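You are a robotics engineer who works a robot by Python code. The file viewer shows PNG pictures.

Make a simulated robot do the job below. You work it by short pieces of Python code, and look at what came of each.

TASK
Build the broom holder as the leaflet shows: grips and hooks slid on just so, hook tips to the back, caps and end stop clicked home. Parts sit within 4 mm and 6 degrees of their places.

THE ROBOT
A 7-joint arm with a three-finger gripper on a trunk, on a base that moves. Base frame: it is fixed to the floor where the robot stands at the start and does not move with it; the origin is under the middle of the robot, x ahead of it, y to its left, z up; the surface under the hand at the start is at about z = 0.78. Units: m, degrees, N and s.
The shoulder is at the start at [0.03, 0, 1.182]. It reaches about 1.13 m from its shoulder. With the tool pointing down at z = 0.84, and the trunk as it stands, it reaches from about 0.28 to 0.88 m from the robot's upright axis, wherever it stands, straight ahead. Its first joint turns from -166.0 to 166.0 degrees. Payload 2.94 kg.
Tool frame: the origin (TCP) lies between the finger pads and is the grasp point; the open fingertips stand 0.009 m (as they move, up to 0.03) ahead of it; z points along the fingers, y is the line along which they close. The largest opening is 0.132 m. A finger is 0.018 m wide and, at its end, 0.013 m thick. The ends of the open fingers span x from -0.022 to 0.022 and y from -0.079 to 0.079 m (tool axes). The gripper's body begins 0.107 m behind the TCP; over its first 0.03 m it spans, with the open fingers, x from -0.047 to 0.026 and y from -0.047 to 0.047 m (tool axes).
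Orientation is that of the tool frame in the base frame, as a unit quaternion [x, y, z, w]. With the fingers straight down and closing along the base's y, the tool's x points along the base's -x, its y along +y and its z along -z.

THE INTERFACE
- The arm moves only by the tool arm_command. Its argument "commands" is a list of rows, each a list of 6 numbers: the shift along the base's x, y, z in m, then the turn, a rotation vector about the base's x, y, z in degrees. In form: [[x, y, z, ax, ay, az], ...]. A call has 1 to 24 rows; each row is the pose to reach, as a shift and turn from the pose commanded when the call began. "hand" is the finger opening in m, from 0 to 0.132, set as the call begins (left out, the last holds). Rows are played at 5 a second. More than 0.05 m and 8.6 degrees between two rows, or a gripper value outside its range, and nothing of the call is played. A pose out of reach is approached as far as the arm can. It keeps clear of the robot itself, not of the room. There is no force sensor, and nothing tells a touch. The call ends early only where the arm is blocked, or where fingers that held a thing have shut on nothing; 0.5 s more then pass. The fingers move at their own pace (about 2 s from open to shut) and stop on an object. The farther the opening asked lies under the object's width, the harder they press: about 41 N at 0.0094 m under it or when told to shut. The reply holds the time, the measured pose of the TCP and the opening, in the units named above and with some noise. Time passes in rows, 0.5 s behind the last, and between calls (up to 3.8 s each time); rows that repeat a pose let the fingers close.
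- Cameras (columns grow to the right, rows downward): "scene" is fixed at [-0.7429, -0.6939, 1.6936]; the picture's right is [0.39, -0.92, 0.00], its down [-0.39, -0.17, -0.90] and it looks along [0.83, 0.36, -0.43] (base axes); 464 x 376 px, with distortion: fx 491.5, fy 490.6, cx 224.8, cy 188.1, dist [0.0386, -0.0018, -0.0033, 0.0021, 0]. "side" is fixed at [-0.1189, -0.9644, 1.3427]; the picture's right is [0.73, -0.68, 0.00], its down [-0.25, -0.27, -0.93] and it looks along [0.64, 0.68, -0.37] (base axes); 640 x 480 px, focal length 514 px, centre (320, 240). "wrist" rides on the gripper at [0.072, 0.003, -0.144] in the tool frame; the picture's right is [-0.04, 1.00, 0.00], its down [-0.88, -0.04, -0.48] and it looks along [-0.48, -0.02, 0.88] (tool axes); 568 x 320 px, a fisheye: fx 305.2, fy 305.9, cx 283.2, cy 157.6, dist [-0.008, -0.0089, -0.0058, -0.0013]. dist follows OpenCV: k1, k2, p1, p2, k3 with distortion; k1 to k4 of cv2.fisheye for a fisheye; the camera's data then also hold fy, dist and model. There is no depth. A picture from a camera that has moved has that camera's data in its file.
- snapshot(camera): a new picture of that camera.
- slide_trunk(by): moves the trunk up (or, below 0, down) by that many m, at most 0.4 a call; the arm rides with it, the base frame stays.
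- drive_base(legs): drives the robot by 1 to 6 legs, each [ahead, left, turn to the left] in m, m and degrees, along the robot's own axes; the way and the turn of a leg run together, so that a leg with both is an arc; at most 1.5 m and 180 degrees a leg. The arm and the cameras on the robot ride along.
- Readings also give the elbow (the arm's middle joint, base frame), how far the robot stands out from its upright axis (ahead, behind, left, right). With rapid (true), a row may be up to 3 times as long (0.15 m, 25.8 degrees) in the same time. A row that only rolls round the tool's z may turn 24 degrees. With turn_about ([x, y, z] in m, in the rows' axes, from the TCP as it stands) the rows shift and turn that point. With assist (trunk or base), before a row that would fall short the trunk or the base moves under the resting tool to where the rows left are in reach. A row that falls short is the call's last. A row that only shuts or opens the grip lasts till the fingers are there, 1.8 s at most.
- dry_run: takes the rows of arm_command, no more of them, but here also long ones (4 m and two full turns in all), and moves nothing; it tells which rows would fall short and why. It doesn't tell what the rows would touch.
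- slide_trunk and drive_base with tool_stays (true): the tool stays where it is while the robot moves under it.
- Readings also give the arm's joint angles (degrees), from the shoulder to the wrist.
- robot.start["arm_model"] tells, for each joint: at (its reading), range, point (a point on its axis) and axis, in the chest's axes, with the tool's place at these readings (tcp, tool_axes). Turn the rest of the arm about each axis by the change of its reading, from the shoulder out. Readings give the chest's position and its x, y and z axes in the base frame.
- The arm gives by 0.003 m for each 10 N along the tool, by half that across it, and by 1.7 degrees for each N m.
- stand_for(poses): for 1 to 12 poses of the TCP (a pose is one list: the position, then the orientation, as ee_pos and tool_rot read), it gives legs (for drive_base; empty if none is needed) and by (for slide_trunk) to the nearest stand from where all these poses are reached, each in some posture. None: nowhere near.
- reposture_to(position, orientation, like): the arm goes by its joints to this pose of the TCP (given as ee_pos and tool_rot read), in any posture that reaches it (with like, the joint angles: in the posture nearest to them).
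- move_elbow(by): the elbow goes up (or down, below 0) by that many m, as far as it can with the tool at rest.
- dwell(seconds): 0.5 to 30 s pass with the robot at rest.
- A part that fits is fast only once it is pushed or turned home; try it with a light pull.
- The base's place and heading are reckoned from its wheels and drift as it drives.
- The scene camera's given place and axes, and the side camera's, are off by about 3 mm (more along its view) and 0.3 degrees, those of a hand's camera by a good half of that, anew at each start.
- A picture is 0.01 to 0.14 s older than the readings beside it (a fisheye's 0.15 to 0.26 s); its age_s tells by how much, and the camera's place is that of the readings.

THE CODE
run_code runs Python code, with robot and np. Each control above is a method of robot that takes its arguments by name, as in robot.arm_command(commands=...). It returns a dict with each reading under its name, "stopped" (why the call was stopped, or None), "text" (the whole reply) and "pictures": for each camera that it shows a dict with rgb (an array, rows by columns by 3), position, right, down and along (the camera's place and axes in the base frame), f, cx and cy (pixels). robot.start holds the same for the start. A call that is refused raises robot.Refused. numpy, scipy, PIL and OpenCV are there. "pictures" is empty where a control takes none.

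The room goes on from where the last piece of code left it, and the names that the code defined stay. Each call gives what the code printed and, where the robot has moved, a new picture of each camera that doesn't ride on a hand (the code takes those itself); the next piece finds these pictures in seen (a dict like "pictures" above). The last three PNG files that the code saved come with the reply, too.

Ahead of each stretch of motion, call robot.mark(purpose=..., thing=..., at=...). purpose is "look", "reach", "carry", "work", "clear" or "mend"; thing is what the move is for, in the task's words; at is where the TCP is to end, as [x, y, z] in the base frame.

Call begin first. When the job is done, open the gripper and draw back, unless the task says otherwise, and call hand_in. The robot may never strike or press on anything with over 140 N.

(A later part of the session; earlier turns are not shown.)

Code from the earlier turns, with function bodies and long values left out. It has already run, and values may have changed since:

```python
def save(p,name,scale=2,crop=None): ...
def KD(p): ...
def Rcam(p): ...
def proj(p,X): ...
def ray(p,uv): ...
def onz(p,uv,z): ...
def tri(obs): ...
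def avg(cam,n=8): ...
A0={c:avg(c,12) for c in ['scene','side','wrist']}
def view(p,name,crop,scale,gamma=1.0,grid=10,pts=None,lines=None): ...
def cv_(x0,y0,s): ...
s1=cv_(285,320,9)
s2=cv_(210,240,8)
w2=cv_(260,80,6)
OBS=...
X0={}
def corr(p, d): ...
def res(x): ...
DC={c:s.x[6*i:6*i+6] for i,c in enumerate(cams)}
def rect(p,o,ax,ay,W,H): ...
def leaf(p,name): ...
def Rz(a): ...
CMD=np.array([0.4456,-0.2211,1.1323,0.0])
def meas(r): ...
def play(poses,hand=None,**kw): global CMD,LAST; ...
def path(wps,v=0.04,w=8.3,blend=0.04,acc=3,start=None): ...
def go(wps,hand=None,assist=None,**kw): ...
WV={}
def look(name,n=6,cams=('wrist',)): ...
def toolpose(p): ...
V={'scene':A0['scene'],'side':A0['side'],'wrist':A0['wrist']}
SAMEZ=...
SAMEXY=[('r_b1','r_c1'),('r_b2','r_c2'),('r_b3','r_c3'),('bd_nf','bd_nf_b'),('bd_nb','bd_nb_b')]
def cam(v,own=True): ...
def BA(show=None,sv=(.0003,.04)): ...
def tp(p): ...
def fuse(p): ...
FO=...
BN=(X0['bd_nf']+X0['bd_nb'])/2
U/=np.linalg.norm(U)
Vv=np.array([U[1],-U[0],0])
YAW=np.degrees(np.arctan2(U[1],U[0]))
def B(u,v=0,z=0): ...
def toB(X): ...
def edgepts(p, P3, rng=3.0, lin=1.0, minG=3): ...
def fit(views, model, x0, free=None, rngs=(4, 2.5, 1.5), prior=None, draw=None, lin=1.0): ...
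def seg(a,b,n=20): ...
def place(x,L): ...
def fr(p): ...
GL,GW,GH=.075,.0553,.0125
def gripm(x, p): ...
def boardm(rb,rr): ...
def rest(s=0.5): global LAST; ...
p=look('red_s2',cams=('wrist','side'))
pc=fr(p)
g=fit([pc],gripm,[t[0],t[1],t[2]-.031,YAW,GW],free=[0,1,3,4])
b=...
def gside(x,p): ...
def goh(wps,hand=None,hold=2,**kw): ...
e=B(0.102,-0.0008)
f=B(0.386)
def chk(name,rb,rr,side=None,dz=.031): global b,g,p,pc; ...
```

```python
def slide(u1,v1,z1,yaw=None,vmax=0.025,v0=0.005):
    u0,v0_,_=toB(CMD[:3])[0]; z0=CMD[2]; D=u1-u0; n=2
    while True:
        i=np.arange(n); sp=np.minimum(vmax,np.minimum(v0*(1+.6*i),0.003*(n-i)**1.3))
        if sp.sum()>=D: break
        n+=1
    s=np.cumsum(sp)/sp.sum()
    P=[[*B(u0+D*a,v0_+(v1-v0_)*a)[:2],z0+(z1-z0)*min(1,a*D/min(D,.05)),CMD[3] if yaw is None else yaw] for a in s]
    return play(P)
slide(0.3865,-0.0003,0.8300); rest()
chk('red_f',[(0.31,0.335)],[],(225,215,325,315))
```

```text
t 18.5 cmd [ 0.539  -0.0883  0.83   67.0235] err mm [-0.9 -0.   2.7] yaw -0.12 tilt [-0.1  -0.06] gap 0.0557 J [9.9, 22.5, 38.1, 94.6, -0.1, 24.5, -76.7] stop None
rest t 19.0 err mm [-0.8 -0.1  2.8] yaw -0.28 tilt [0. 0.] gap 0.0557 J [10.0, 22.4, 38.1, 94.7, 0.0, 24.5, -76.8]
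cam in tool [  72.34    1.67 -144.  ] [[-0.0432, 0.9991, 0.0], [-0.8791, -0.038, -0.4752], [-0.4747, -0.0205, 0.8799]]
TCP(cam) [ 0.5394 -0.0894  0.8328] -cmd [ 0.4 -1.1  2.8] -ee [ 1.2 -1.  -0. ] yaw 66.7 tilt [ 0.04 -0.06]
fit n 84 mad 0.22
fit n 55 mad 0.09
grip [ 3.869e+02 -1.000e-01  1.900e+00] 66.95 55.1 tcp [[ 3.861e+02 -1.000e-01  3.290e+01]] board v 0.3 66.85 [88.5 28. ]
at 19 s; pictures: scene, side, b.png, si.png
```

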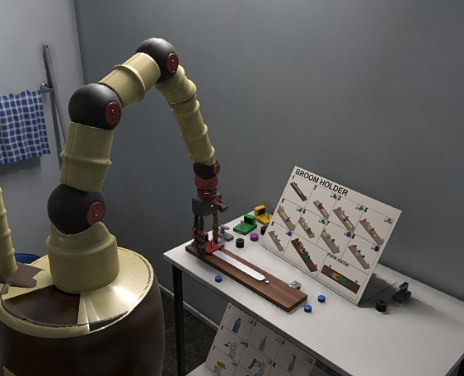

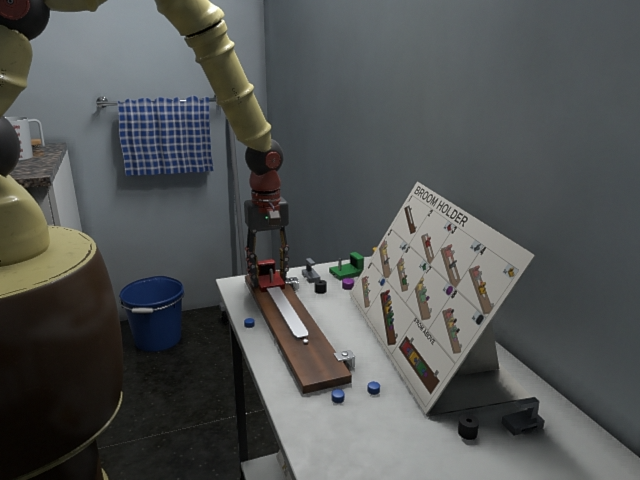

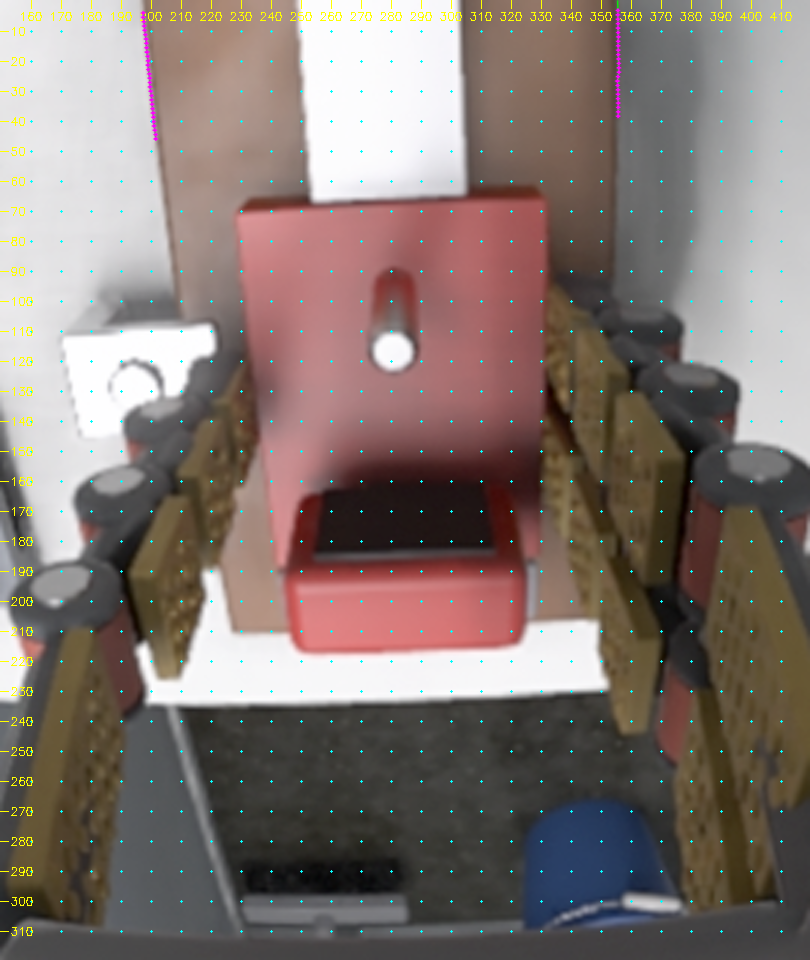

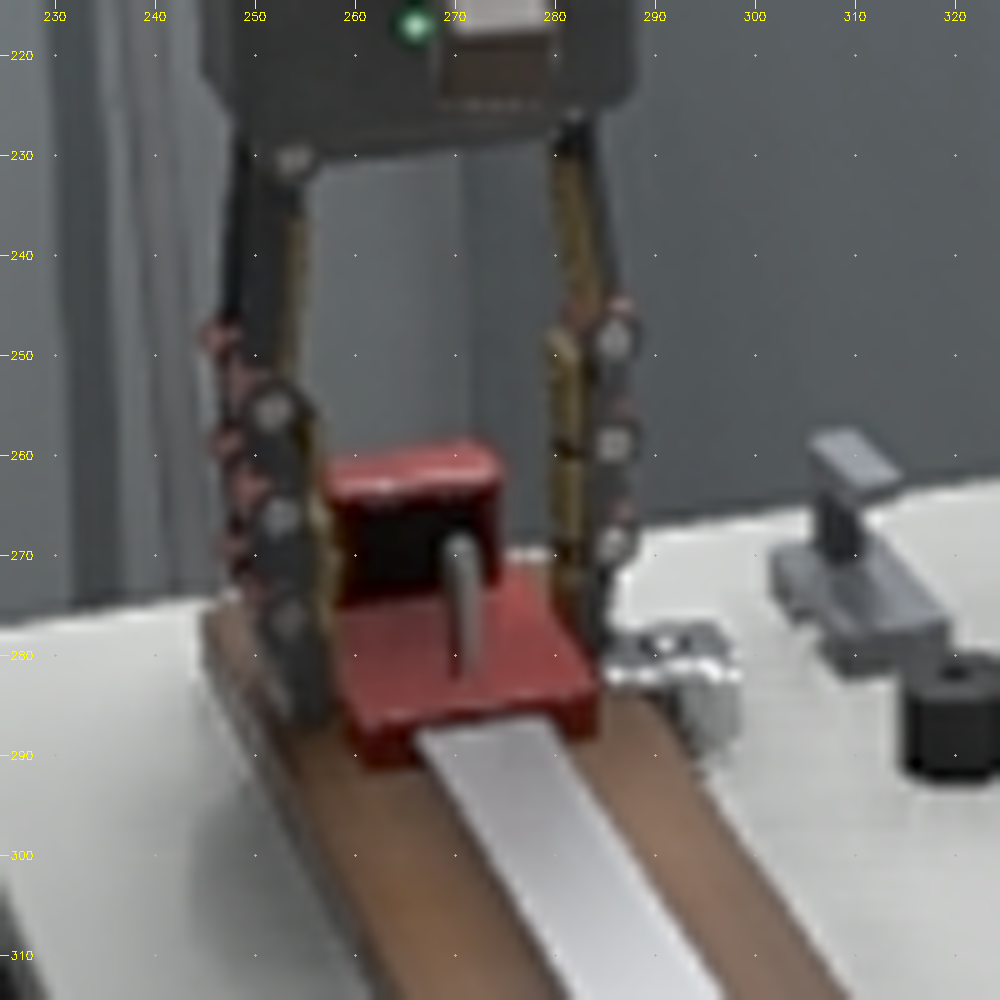

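```python
view(pc,'w.png',(220,165,350,220),11,gamma=.8,pts=[B(.4225,s*.0277,z) for s in(1,-1) for z in (.0125,.0166)]+[X0['bd_ff'],X0['bd_fb']])
view(A0['wrist'],'a.png',(325,143,378,190),20,gamma=.8)
view(A0['side'],'si.png',(295,252,330,290),24,gamma=.7);
```

```text
at 19 s; pictures: w.png, a.png, si.png
```

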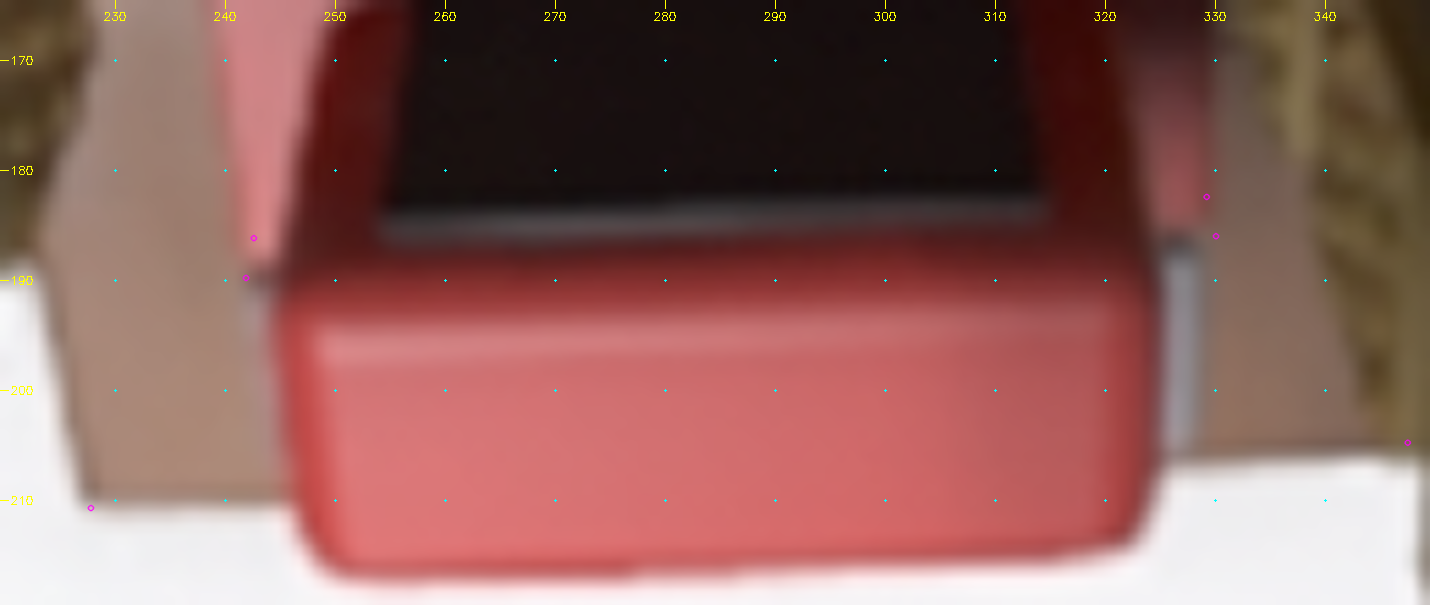

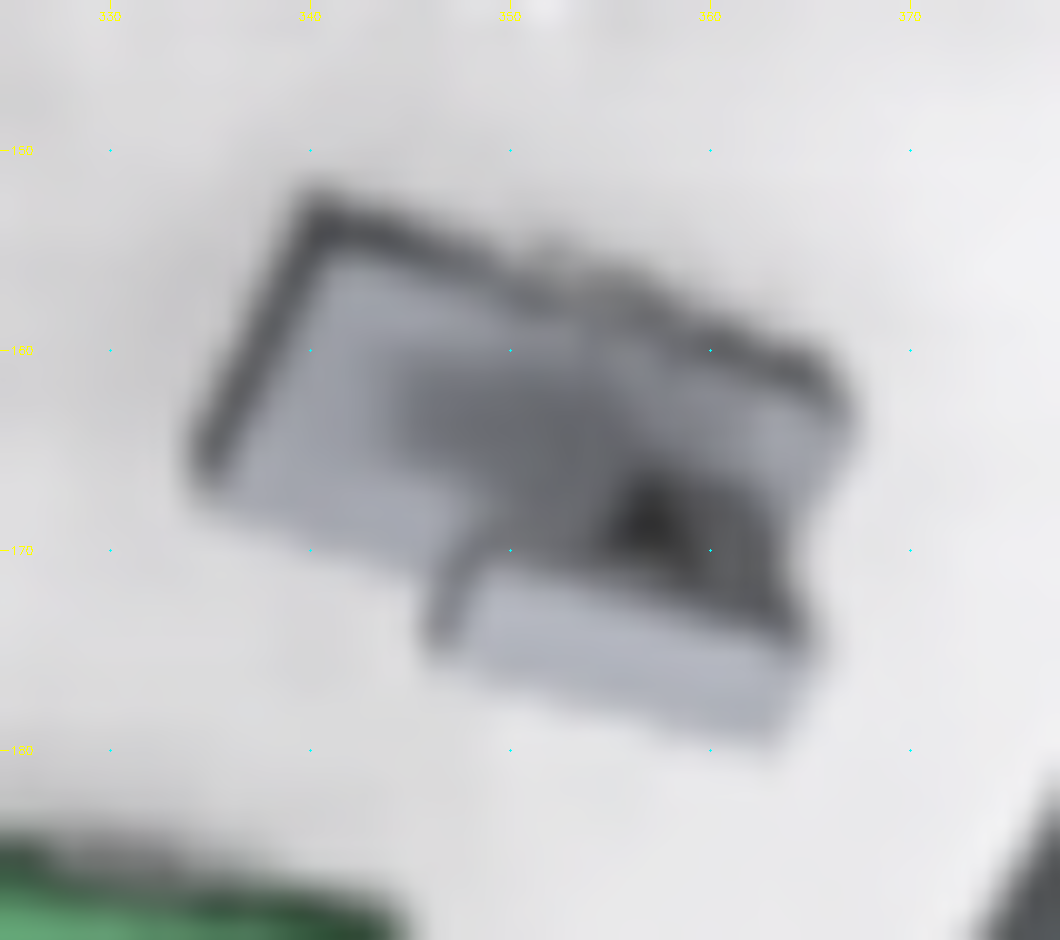

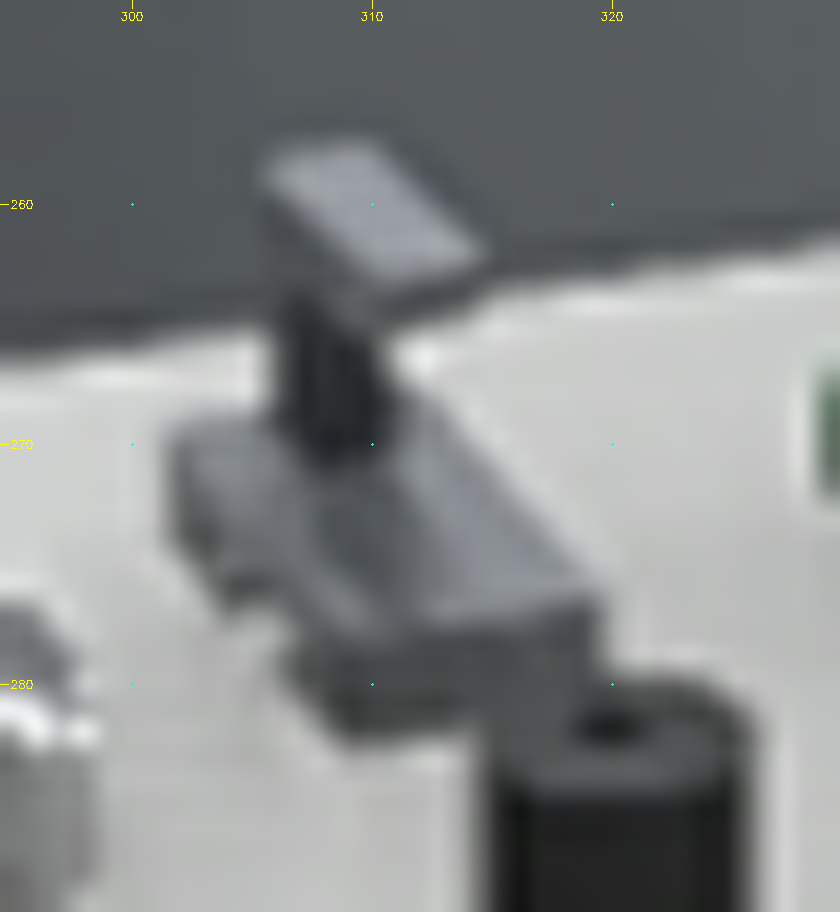

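```python
TZ=0.7833
c=onz(cam('wrist'),[(340.8,155.3),(367.3,163.2),(335.3,168.0)],TZ+.0135); print(c,np.linalg.norm(c[1]-c[0]),np.linalg.norm(c[2]-c[0]))
hc=(c[1]+c[2])/2; d=c[1]-c[0]; hy=np.degrees(np.arctan2(d[1],d[0]))-90; print(hc,hy,toB(hc))
ar=onz(cam('wrist'),[(348.5,170.8),(365.3,175),(363.3,180),(347,175.7)],TZ+.045); print((ar-hc)@Rz(hy))
def grip(h):
    return play([CMD],hand=h)
robot.mark(purpose='clear',thing='red grip',at=[CMD[0],CMD[1],0.885])
grip(0.068)
tg=hc-Rz(hy)@[.008,0,0]
robot.mark(purpose='reach',thing='first hook',at=[tg[0],tg[1],0.815])
goh([[CMD[0],CMD[1],0.895,YAW-3],[tg[0],tg[1],0.875,hy]],hand=0.076,blend=.025)
p=look('h1_h',cams=('wrist','side')); tp(p); fuse(p)
view(p,'w.png',(0,0,568,320),2.5,grid=20); view(p,'a.png',(215,55,355,165),9,gamma=.8);
```

```text
[[ 0.63340057 -0.12589613  0.7968    ]
 [ 0.65216773 -0.07476066  0.7968    ]
 [ 0.65926809 -0.13495104  0.7968    ]] 0.0544705636665805 0.027406561023238105
[ 0.65571791 -0.10485585  0.7968    ] -20.153565830910367 [[ 0.41680551  0.11359675 -0.00205957]]
[[-0.00365981 -0.01419619  0.0315    ]
 [-0.00473899  0.01866563  0.0315    ]
 [ 0.00583812  0.01964296  0.0315    ]
 [ 0.0062843  -0.01273403  0.0315    ]]
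t 20.0 cmd [ 0.539  -0.0883  0.83   67.0235] err mm [-0.7 -0.5  2.2] yaw -0.28 tilt [-0.03 -0.16] gap 0.068 J [10.0, 22.5, 38.1, 94.6, 0.0, 24.5, -76.8] stop None
t 23.3 cmd [  0.6482  -0.1021   0.875  -20.1536] err mm [-0.4 -0.2  0.5] yaw -0.13 tilt [-0.36 -0.05] gap 0.0761 J [9.4, 31.0, 30.0, 80.2, -0.1, 38.7, 10.9] stop None
rest t 23.8 err mm [-0.2 -0.2  0.7] yaw 0.0 tilt [-0.34  0.06] gap 0.0761 J [9.4, 31.0, 30.0, 80.2, 0.0, 38.7, 10.8]
cam in tool [  71.88    4.14 -145.08] [[-0.0457, 0.999, 0.0008], [-0.8786, -0.0398, -0.476], [-0.4754, -0.0225, 0.8795]]
TCP(cam) [ 0.6484 -0.1018  0.8768] -cmd [0.1 0.3 1.8] -ee [0.4 0.5 1.1] yaw -20.34 tilt [-0.36 -0.05]
at 24 s; pictures: scene, side, w.png, a.png
```

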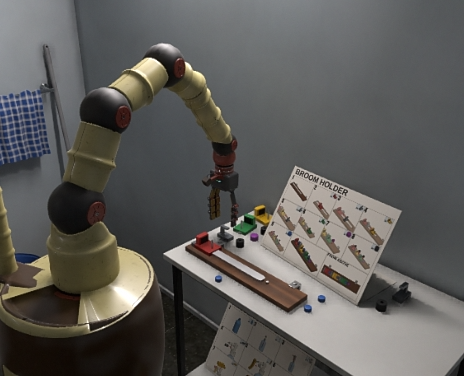

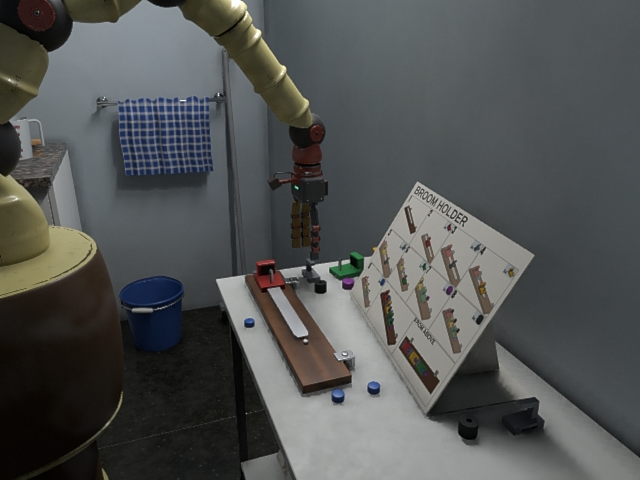

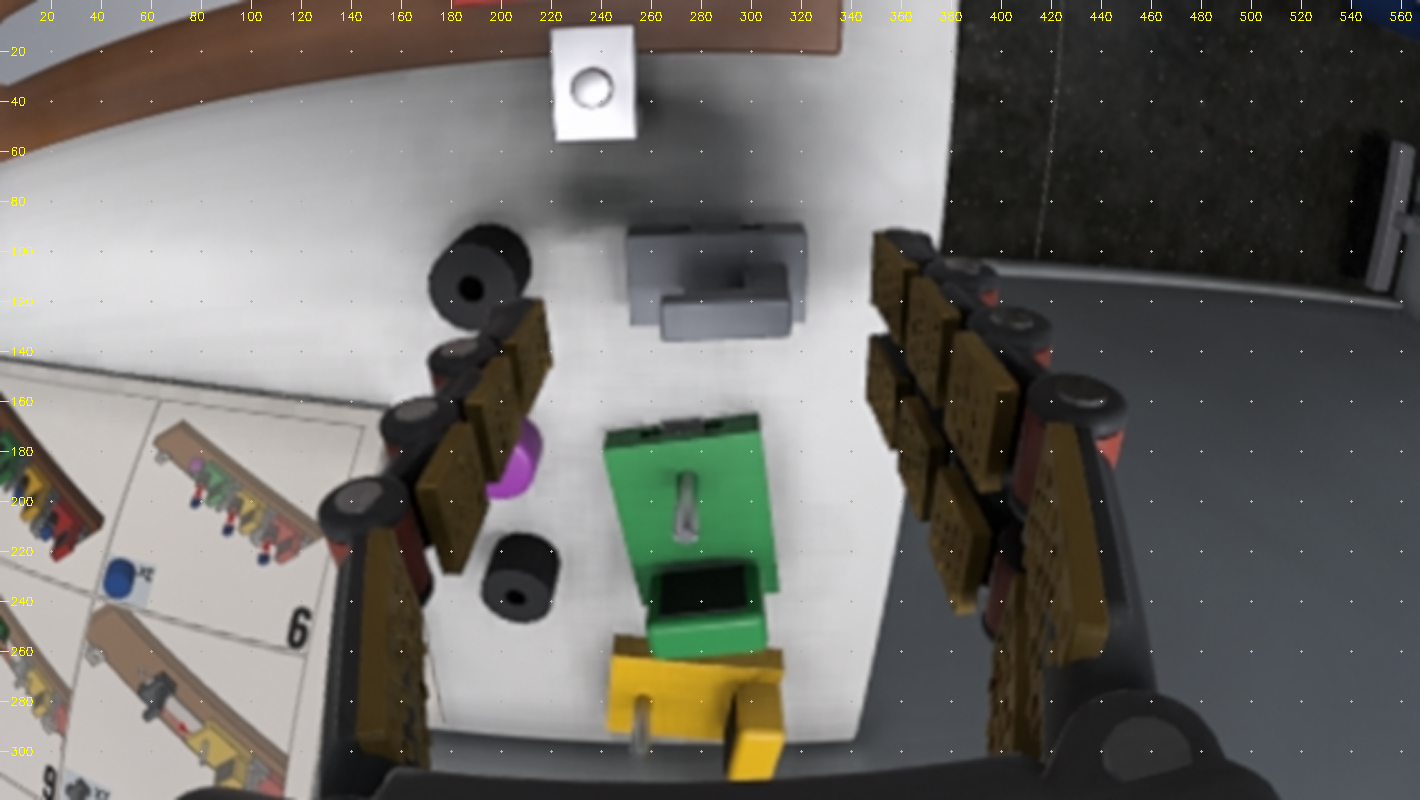

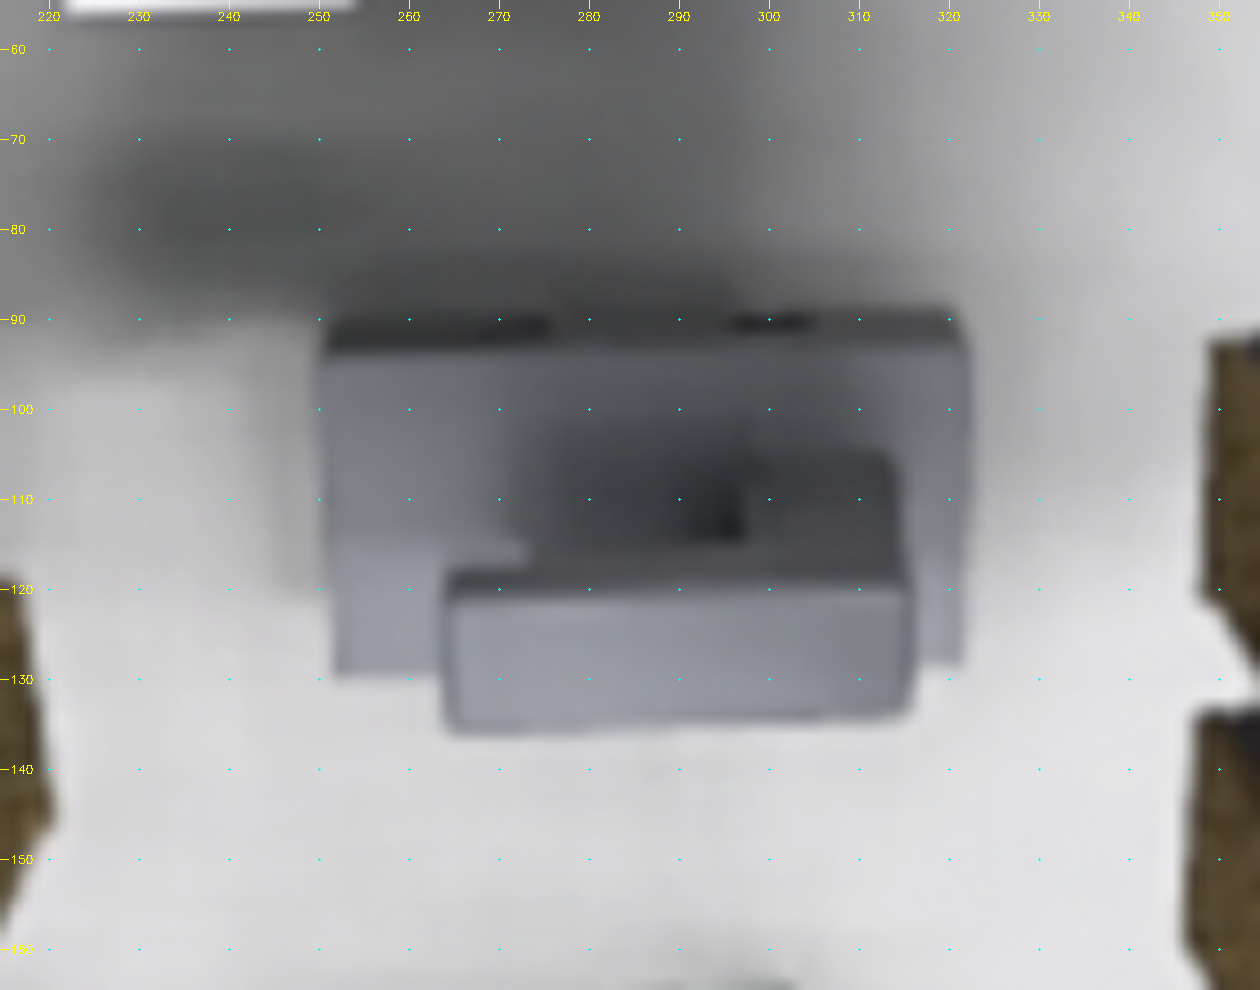

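```python
def hookm(x,p):
    w=x[4]/2;l=x[5]/2
    return place(x,[seg([-l+.002,w,GH],[l-.002,w,GH],25),seg([-l+.002,-w,GH],[l-.002,-w,GH],25),seg([-l,-w+.002,GH],[-l,w-.002,GH],40),seg([l,-w+.0015,GH],[l,-w+.007,GH],8),seg([l,w-.001,GH],[l,w-.003,GH],4)])
pc=fr(p); t,Rt=toolpose(p)
w6=cv_(215,55,9)
c=onz(pc,[w6(320,354),w6(973,347),w6(966,666),w6(332,680)],TZ+GH); print(c)
h=fit([pc],hookm,[*c.mean(0)[:2],TZ,hy-1.5,GW,.03],free=[0,1,3,4,5],rngs=(2,1.5,1.2),draw=('a.png',None,900)); print(h,(h[:3]-t)@Rt)
view(p,'w.png',(160,150,330,315),8,gamma=.8)
view(p,'b.png',(160,0,345,135),7,gamma=.8);
```

```text
[[ 0.63347391 -0.12301434  0.7958    ]
 [ 0.65404687 -0.0722645   0.7958    ]
 [ 0.68117752 -0.08279304  0.7958    ]
 [ 0.66084946 -0.13468778  0.7958    ]]
fit n 96 mad 0.14
[  0.65733468  -0.1033739    0.7833     -21.77652634   0.05569381
   0.02932284] [-0.00944089  0.00222986  0.09257268]
at 24 s; pictures: a.png, w.png, b.png
```

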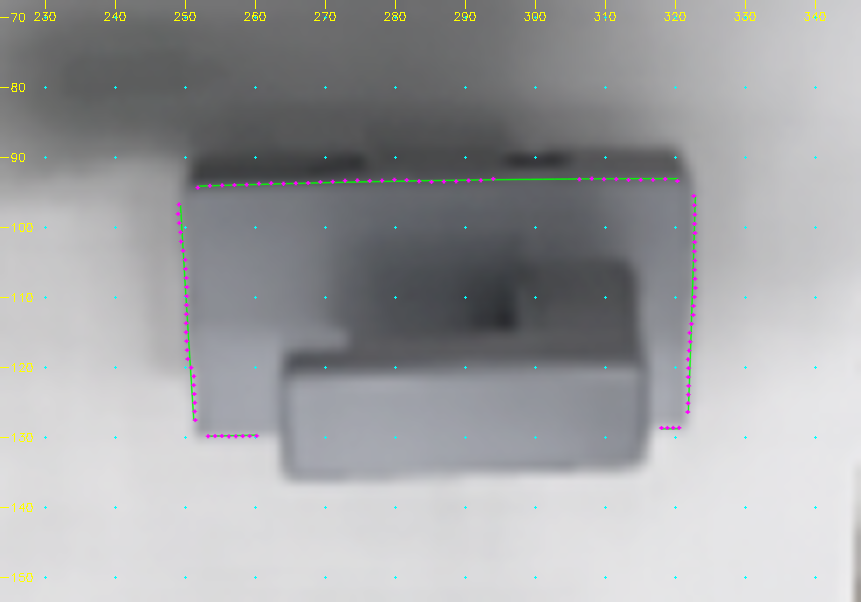

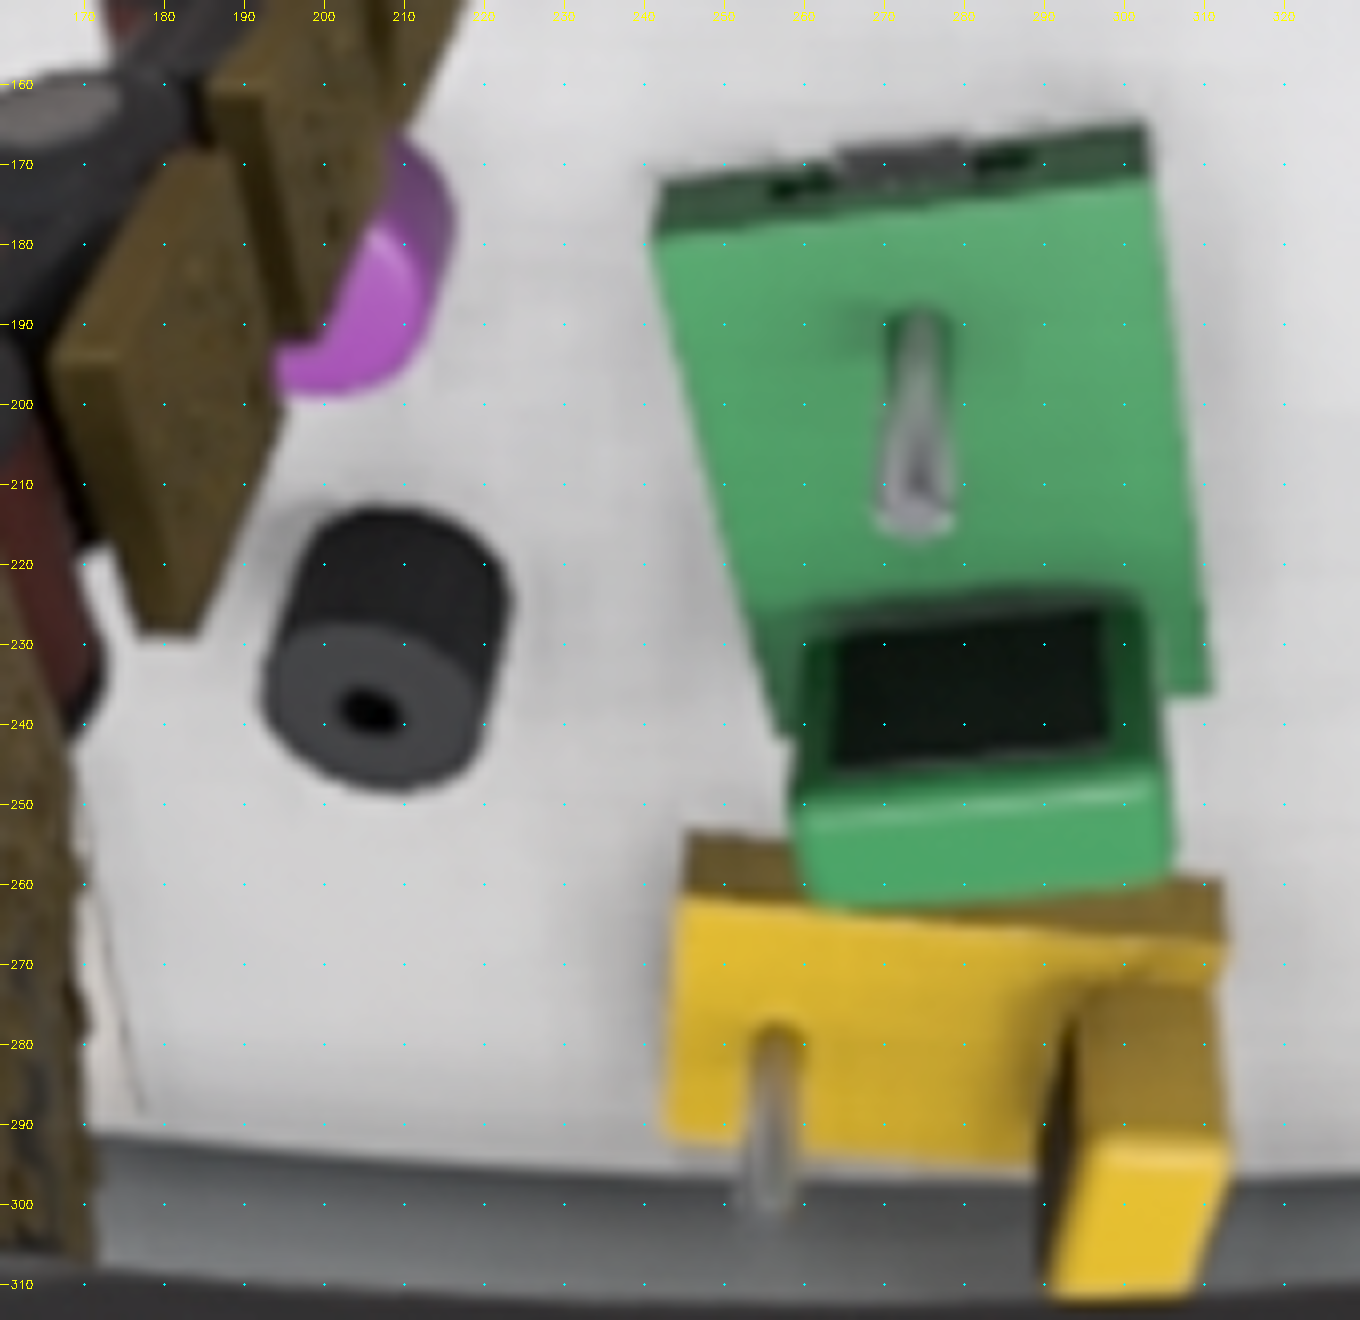

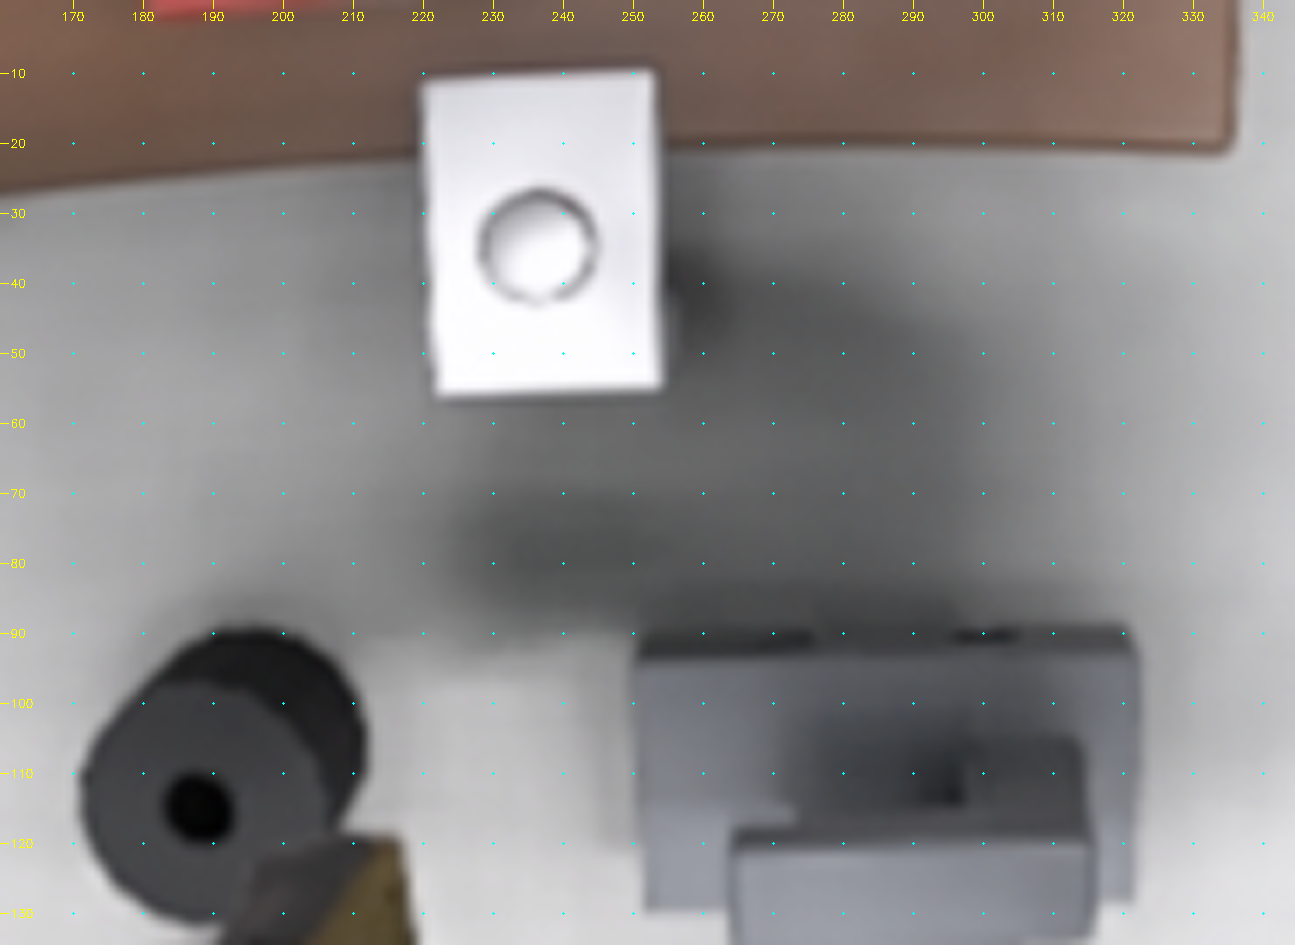

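```python
w7=cv_(160,150,8); w8=cv_(160,0,7); w9=cv_(220,165,11); wb=cv_(150,0,3)
for v in ['h1_h','red_f','red_s2','red_i']: V[v]=WV[v]
OBS['roll1']['h1_h']=w8(199,808); OBS['bd_fb']['h1_h']=w8(1236,158); OBS['bd_fb']['red_f']=w9(80,503)
OBS['g_c1']['h1_h']=w7(1153,179); OBS['g_c2']['h1_h']=w7(647,238); OBS['gpin']['h1_h']=w7(914,518)
OBS['roll2']=dict(h1_h=w7(371,711),wrist=w2(172,776))
OBS['screw2']=dict(h1_h=w8(537,247),red_f=wb(134,388),side=s2(654,315))
OBS['clampscrew'].update(red_s2=(189.6,80.0),red_i=(184.0,57.8))
OBS['g_c3']=dict(h1_h=w7(1215,695)); OBS['g_c4']=dict(h1_h=w7(778,740))
OBS['y_c1']=dict(h1_h=w7(679,897),wrist=w2(222,872)); OBS['y_c2']=dict(h1_h=w7(1231,941),wrist=w2(403,940)); OBS['y_c3']=dict(h1_h=w7(663,1139),wrist=w2(146,977))
OBS['g_b1']=dict(h1_h=w7(1146,120)); OBS['g_b2']=dict(h1_h=w7(659,180))
SAMEZ[3]+=['g_c3','g_c4','y_c1','y_c2','y_c3']; SAMEZ[7]+=['g_b1','g_b2']; SAMEZ.append(['clampscrew','screw2']); SAMEXY+=[('g_b1','g_c1'),('g_b2','g_c2')]
OBS['bd_nf']['side']=s1(166,592)
for k in OBS:
    OBS[k].pop('red_d',None)
FO=[f for f in FO if f[1]!='red_d']
DC0={k:v.copy() for k,v in DC.items()}
BA(sv=(.0006,.06),show=['bd_nf','bd_nb','bd_ff','bd_fb','stud','roll1','roll2','roll3','purple','gpin','g_c1','g_c2','g_c3','g_c4','y_c1','y_c2','y_c3','g_b1','screw2','clampscrew','cap1','cap2','cap3'])
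tg=h[:3]-Rz(h[3])@[.008,0,0]+[.0003,0,0]
robot.mark(purpose='reach',thing='first hook',at=[tg[0],tg[1],0.814])
go([tg[0],tg[1],0.8138,h[3]+.1],v=.022)
grip(0.046); rest()
p=look('h1_g',cams=('wrist','side')); tp(p); fuse(p)
view(p,'w.png',(170,50,400,230),6,gamma=.8); view(WV['h1_g_side'],'si.png',(280,230,350,300),12,gamma=.7);
```

```text
scene [ 0.12 -1.59 -5.34] [-0.01  0.31  0.06] sd [2.6 2.7 2.5] [0.1  0.09 0.1 ]
side [ 0.61 -0.48  0.33] [ 0.07  0.01 -0.14] sd [1.6 2.  1.9] [0.08 0.08 0.12]
wrist [-0.27 -0.11  2.45] [-0.07  0.06  0.12] sd [0.4 1.  1.9] [0.1  0.1  0.08]
  wrist [ 0.18  0.04 -0.11] [-0.    0.02  0.02]
  red_h [ 0.18 -0.45  0.39] [0.02 0.   0.  ]
  h1_h [-0.47  0.19 -0.  ] [-0.   -0.01 -0.02]
  red_f [ 0.15  0.13 -0.24] [-0.01  0.    0.  ]
  red_s2 [0.08 0.13 0.06] [-0.  0. -0.]
  red_i [0.22 0.   0.08] [-0.    0.01  0.  ]
tip red_h 0.0804 [0.023  0.0003]
tip wrist 0.1321 [0.0043 0.0002]
rms 0.5551521178228738
bd_nf [ 0.3478 -0.4272  0.7983] [0.6 0.6 2.2] {'side': [-0.1, 0.4], 'wrist': [-0.0, 0.3], 'scene': [-0.4, -0.1]}
bd_nb [ 0.4292 -0.4613  0.7983] [0.6 0.6 2.2] {'side': [0.2, 0.4], 'wrist': [0.4, 0.0], 'scene': [-0.1, -0.1]}
bd_ff [ 0.5245 -0.011   0.7982] [0.8 0.9 2.2] {'side': [-0.1, 0.0], 'wrist': [-0.3, 0.0], 'scene': [-0.1, -0.3]}
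bd_fb [ 0.6064 -0.0448  0.7981] [0.6 0.6 2.2] {'side': [0.4, -0.3], 'wrist': [-0.3, 0.2], 'h1_h': [-0.2, -0.4], 'red_f': [-0.0, 0.5]}
stud [ 0.4337 -0.3365  0.8072] [0.7 0.6 2.2] {'side': [0.1, -0.0], 'wrist': [0.2, -0.3], 'scene': [0.1, -0.1]}
cap1 [ 0.3819 -0.4754  0.7928] [0.7 0.6 2.2] {'side': [0.1, 0.1], 'wrist': [0.2, -0.1], 'scene': [0.0, -0.1]}
cap2 [ 0.4414 -0.5017  0.7928] [0.6 0.5 2.2] {'side': [-0.1, -0.2], 'wrist': [-0.0, -0.3], 'scene': [0.1, 0.0], 'red_h': [0.1, 0.1]}
cap3 [ 0.4119 -0.1844  0.7928] [0.7 0.7 2.2] {'side': [-0.0, 0.0], 'wrist': [-0.1, 0.1], 'scene': [-0.1, -0.0]}
roll1 [ 0.6263 -0.1724  0.8058] [0.6 0.6 2.2] {'side': [-0.0, 0.0], 'wrist': [0.3, 0.0], 'scene': [-0.1, 0.1], 'h1_h': [-0.1, 0.1]}
roll3 [ 0.4709 -0.6659  0.8058] [0.7 0.7 2.2] {'side': [0.1, -0.2], 'wrist': [0.3, -0.3], 'scene': [0.3, -0.1], 'red_h': [-0.1, -0.1]}
purple [ 0.6872 -0.2034  0.8009] [1.3 0.9 2.6] {'side': [-0.2, 0.2], 'wrist': [-0.2, 0.3], 'scene': [-0.0, -0.2]}
gpin [ 0.7219 -0.1417  0.8277] [0.8 0.6 2.2] {'side': [0.0, 0.0], 'wrist': [0.1, -0.3], 'scene': [0.1, 0.2], 'h1_h': [0.0, 0.1]}
g_c1 [ 0.7131 -0.1111  0.7951] [0.7 0.6 2.2] {'side': [-0.4, -0.1], 'wrist': [0.2, 0.3], 'scene': [-0.2, -0.1], 'h1_h': [-0.2, 0.0]}
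g_c2 [ 0.6989 -0.1642  0.7953] [0.7 0.6 2.2] {'side': [0.5, 0.4], 'wrist': [0.6, -0.1], 'scene': [0.2, 0.5], 'h1_h': [-0.0, 0.0]}
clampscrew [ 0.4593 -0.4152  0.8052] [0.5 0.4 2.2] {'side': [0.1, -0.1], 'wrist': [-0.1, -0.1], 'scene': [0.2, -0.2], 'red_s2': [0.0, 0.0], 'red_i': [0.1, 0.0]}
roll2 [ 0.7423 -0.224   0.8046] [1.3 1.  2.6] {'h1_h': [0.0, 0.1], 'wrist': [0.0, -0.3]}
screw2 [ 0.5882 -0.1123  0.8053] [0.5 0.5 2.2] {'h1_h': [0.2, 0.1], 'red_f': [0.1, -0.3], 'side': [-0.1, -0.2]}
g_c3 [ 0.7859 -0.1301  0.7952] [1.1 0.7 2.2] {'h1_h': [-0.0, -0.0]}
g_c4 [ 0.772  -0.1834  0.7952] [1.  0.8 2.2] {'h1_h': [-0.0, -0.0]}
y_c1 [ 0.7938 -0.2088  0.7952] [1.1 0.8 2.2] {'h1_h': [0.1, -0.1], 'wrist': [-0.2, 0.2]}
y_c2 [ 0.8308 -0.1437  0.7952] [1.2 0.8 2.2] {'h1_h': [-0.1, -0.0], 'wrist': [0.2, 0.2]}
y_c3 [ 0.8426 -0.2371  0.7952] [1.2 0.9 2.2] {'h1_h': [0.1, -0.0], 'wrist': [-0.2, -0.1]}
g_b1 [ 0.713  -0.1111  0.7826] [0.7 0.6 2.2] {'h1_h': [-0.1, 0.1]}
t 25.1 cmd [  0.6502  -0.1004   0.8138 -21.6765] err mm [-0.6  0.4  1.3] yaw -0.11 tilt [-0.16 -0.2 ] gap 0.0761 J [9.2, 36.5, 31.8, 77.5, -0.4, 33.9, 13.0] stop None
t 26.3 cmd [  0.6502  -0.1004   0.8138 -21.6765] err mm [-0.6 -0.2  1.6] yaw -0.11 tilt [-0.27 -0.18] gap 0.0555 J [9.2, 36.6, 31.7, 77.5, -0.4, 34.0, 13.0] stop None
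rest t 26.8 err mm [-0.6 -0.2  1.6] yaw -0.11 tilt [-0.27 -0.18] gap 0.0555 J [9.2, 36.6, 31.7, 77.5, -0.4, 34.0, 13.0]
cam in tool [  71.18    4.12 -142.4 ] [[-0.0446, 0.999, -0.001], [-0.8777, -0.0397, -0.4776], [-0.4771, -0.0204, 0.8786]]
TCP(cam) [ 0.651  -0.1002  0.8139] -cmd [0.8 0.3 0.1] -ee [ 1.4  0.4 -1.5] yaw -21.91 tilt [-0.16 -0.24]
at 27 s; pictures: scene, side, w.png, si.png
```

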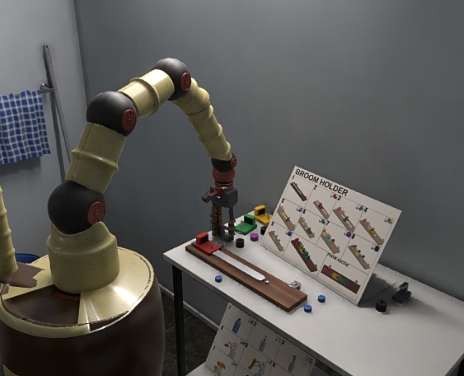

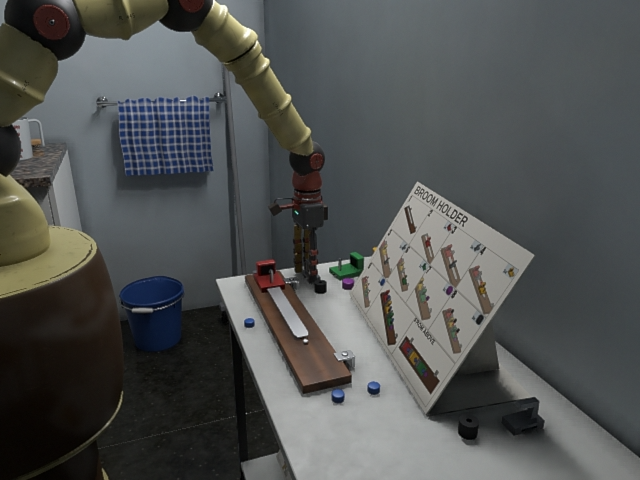

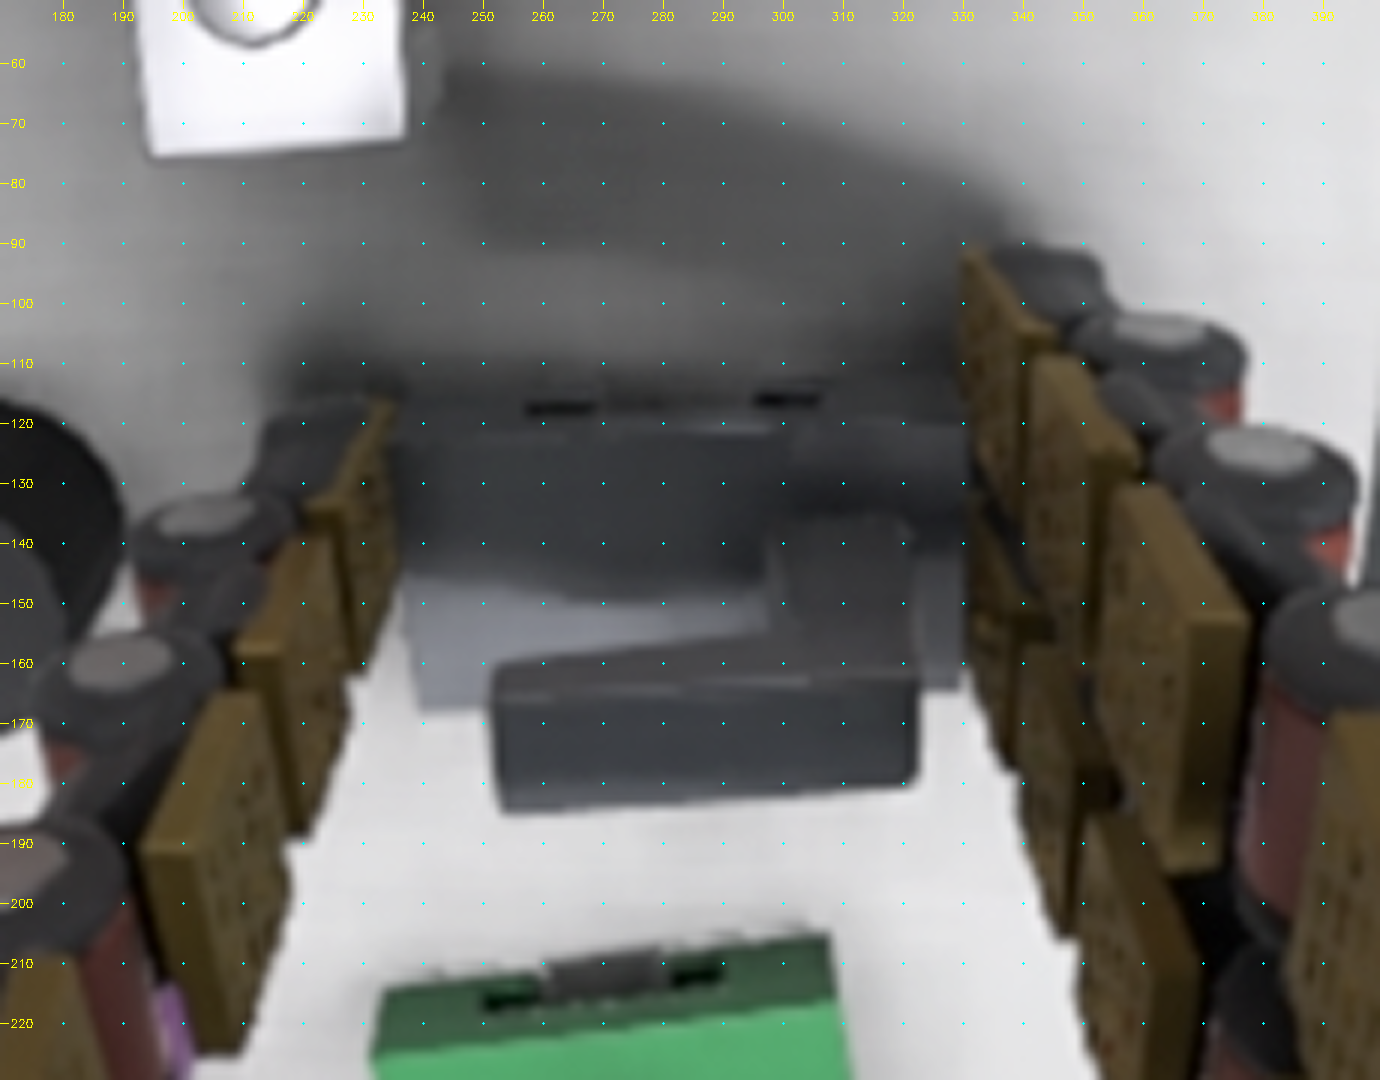

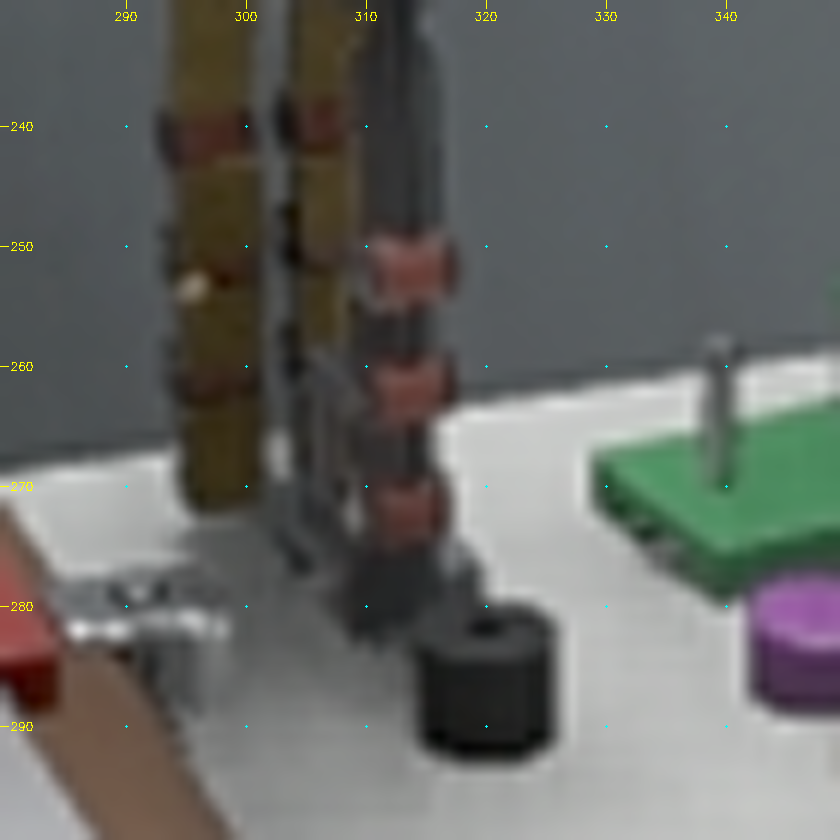

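```python
def soft(P,zs=(0.006,0.002)):
    # ease the last descent
    P=list(P); last=P.pop()
    while P and np.linalg.norm(P[-1][:3]-last[:3])<zs[0]+.004: P.pop()
    return np.array(P+[last+[0,0,z,0] for z in zs]+[last])
e=B(0.101,-0.0007)
robot.mark(purpose='carry',thing='first hook',at=[e[0],e[1],0.829])
P=soft(path([[CMD[0],CMD[1],0.875,CMD[3]+3],[e[0],e[1],0.868,YAW],[e[0],e[1],0.8290,YAW]],blend=.03)); print(len(P),P[-6:].round(4))
play(P); rest()
def chkh(name,rb,rr,side=None,dz=.0312):
    global p,pc,g,b
    p=look(name,cams=('wrist','side')); tp(p); fuse(p)
    pc=fr(p); t,Rt=toolpose(p); c=t+Rt@[-.008,0,dz]
    g=fit([pc],hookm,[*c,YAW,GW,.03],free=[0,1,3],rngs=(3,2,1.5),draw=('a.png',None,900))
    b=fit([pc],boardm(rb,rr),[*BN,YAW,.088,.028],free=[0,3,4,5] if rr else [0,3,4],draw=('b.png',(150,0,420,320),3))
    gu=toB(g[:3])[0]
    print('hook',(gu*1000).round(1),g[3].round(2),'tcp',(toB(t)*1000).round(1),'board v',(toB(b[:3]+Rz(b[3])@[gu[0],0,0])[0,1]*1000).round(1),b[3].round(2),(b[4:]*1000).round(2))
    if side: view(WV[name+'_side'],'si.png',side,10,gamma=.7)
chkh('h1_s',[(0.026,0.036),(0.20,0.29)],[(0.16,0.28)],(275,300,365,390))
```

```text
17 [[ 0.4529 -0.3221  0.8688 57.1532]
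 [ 0.4326 -0.3449  0.8637 64.9518]
 [ 0.4272 -0.351   0.8415 67.0235]
 [ 0.4272 -0.351   0.835  67.0235]
 [ 0.4272 -0.351   0.831  67.0235]
 [ 0.4272 -0.351   0.829  67.0235]]
t 30.4 cmd [ 0.4272 -0.351   0.829  67.0235] err mm [-0.4 -2.5  2.7] yaw -0.02 tilt [ 0.16 -0.03] gap 0.0555 J [41.8, 23.8, 37.9, 92.1, 0.3, 25.9, -109.1] stop None
rest t 30.9 err mm [-0.4 -2.4  2.7] yaw -0.02 tilt [ 0.16 -0.03] gap 0.0555 J [41.7, 23.8, 37.9, 92.1, 0.2, 25.9, -108.9]
cam in tool [  71.71    2.37 -145.55] [[-0.0428, 0.9991, -0.001], [-0.8793, -0.0382, -0.4747], [-0.4743, -0.0195, 0.8802]]
TCP(cam) [ 0.4275 -0.3535  0.8332] -cmd [ 0.3 -2.6  4.2] -ee [ 0.7 -0.1  1.5] yaw 66.98 tilt [ 0.14 -0.09]
fit n 97 mad 0.24
fit n 195 mad 0.2
hook [107.6   0.2   1.1] 66.87 tcp [[99.6 -0.1 32.3]] board v 0.6 67.2 [87.8  28.17]
at 31 s; pictures: scene, side, a.png, b.png, si.png
```

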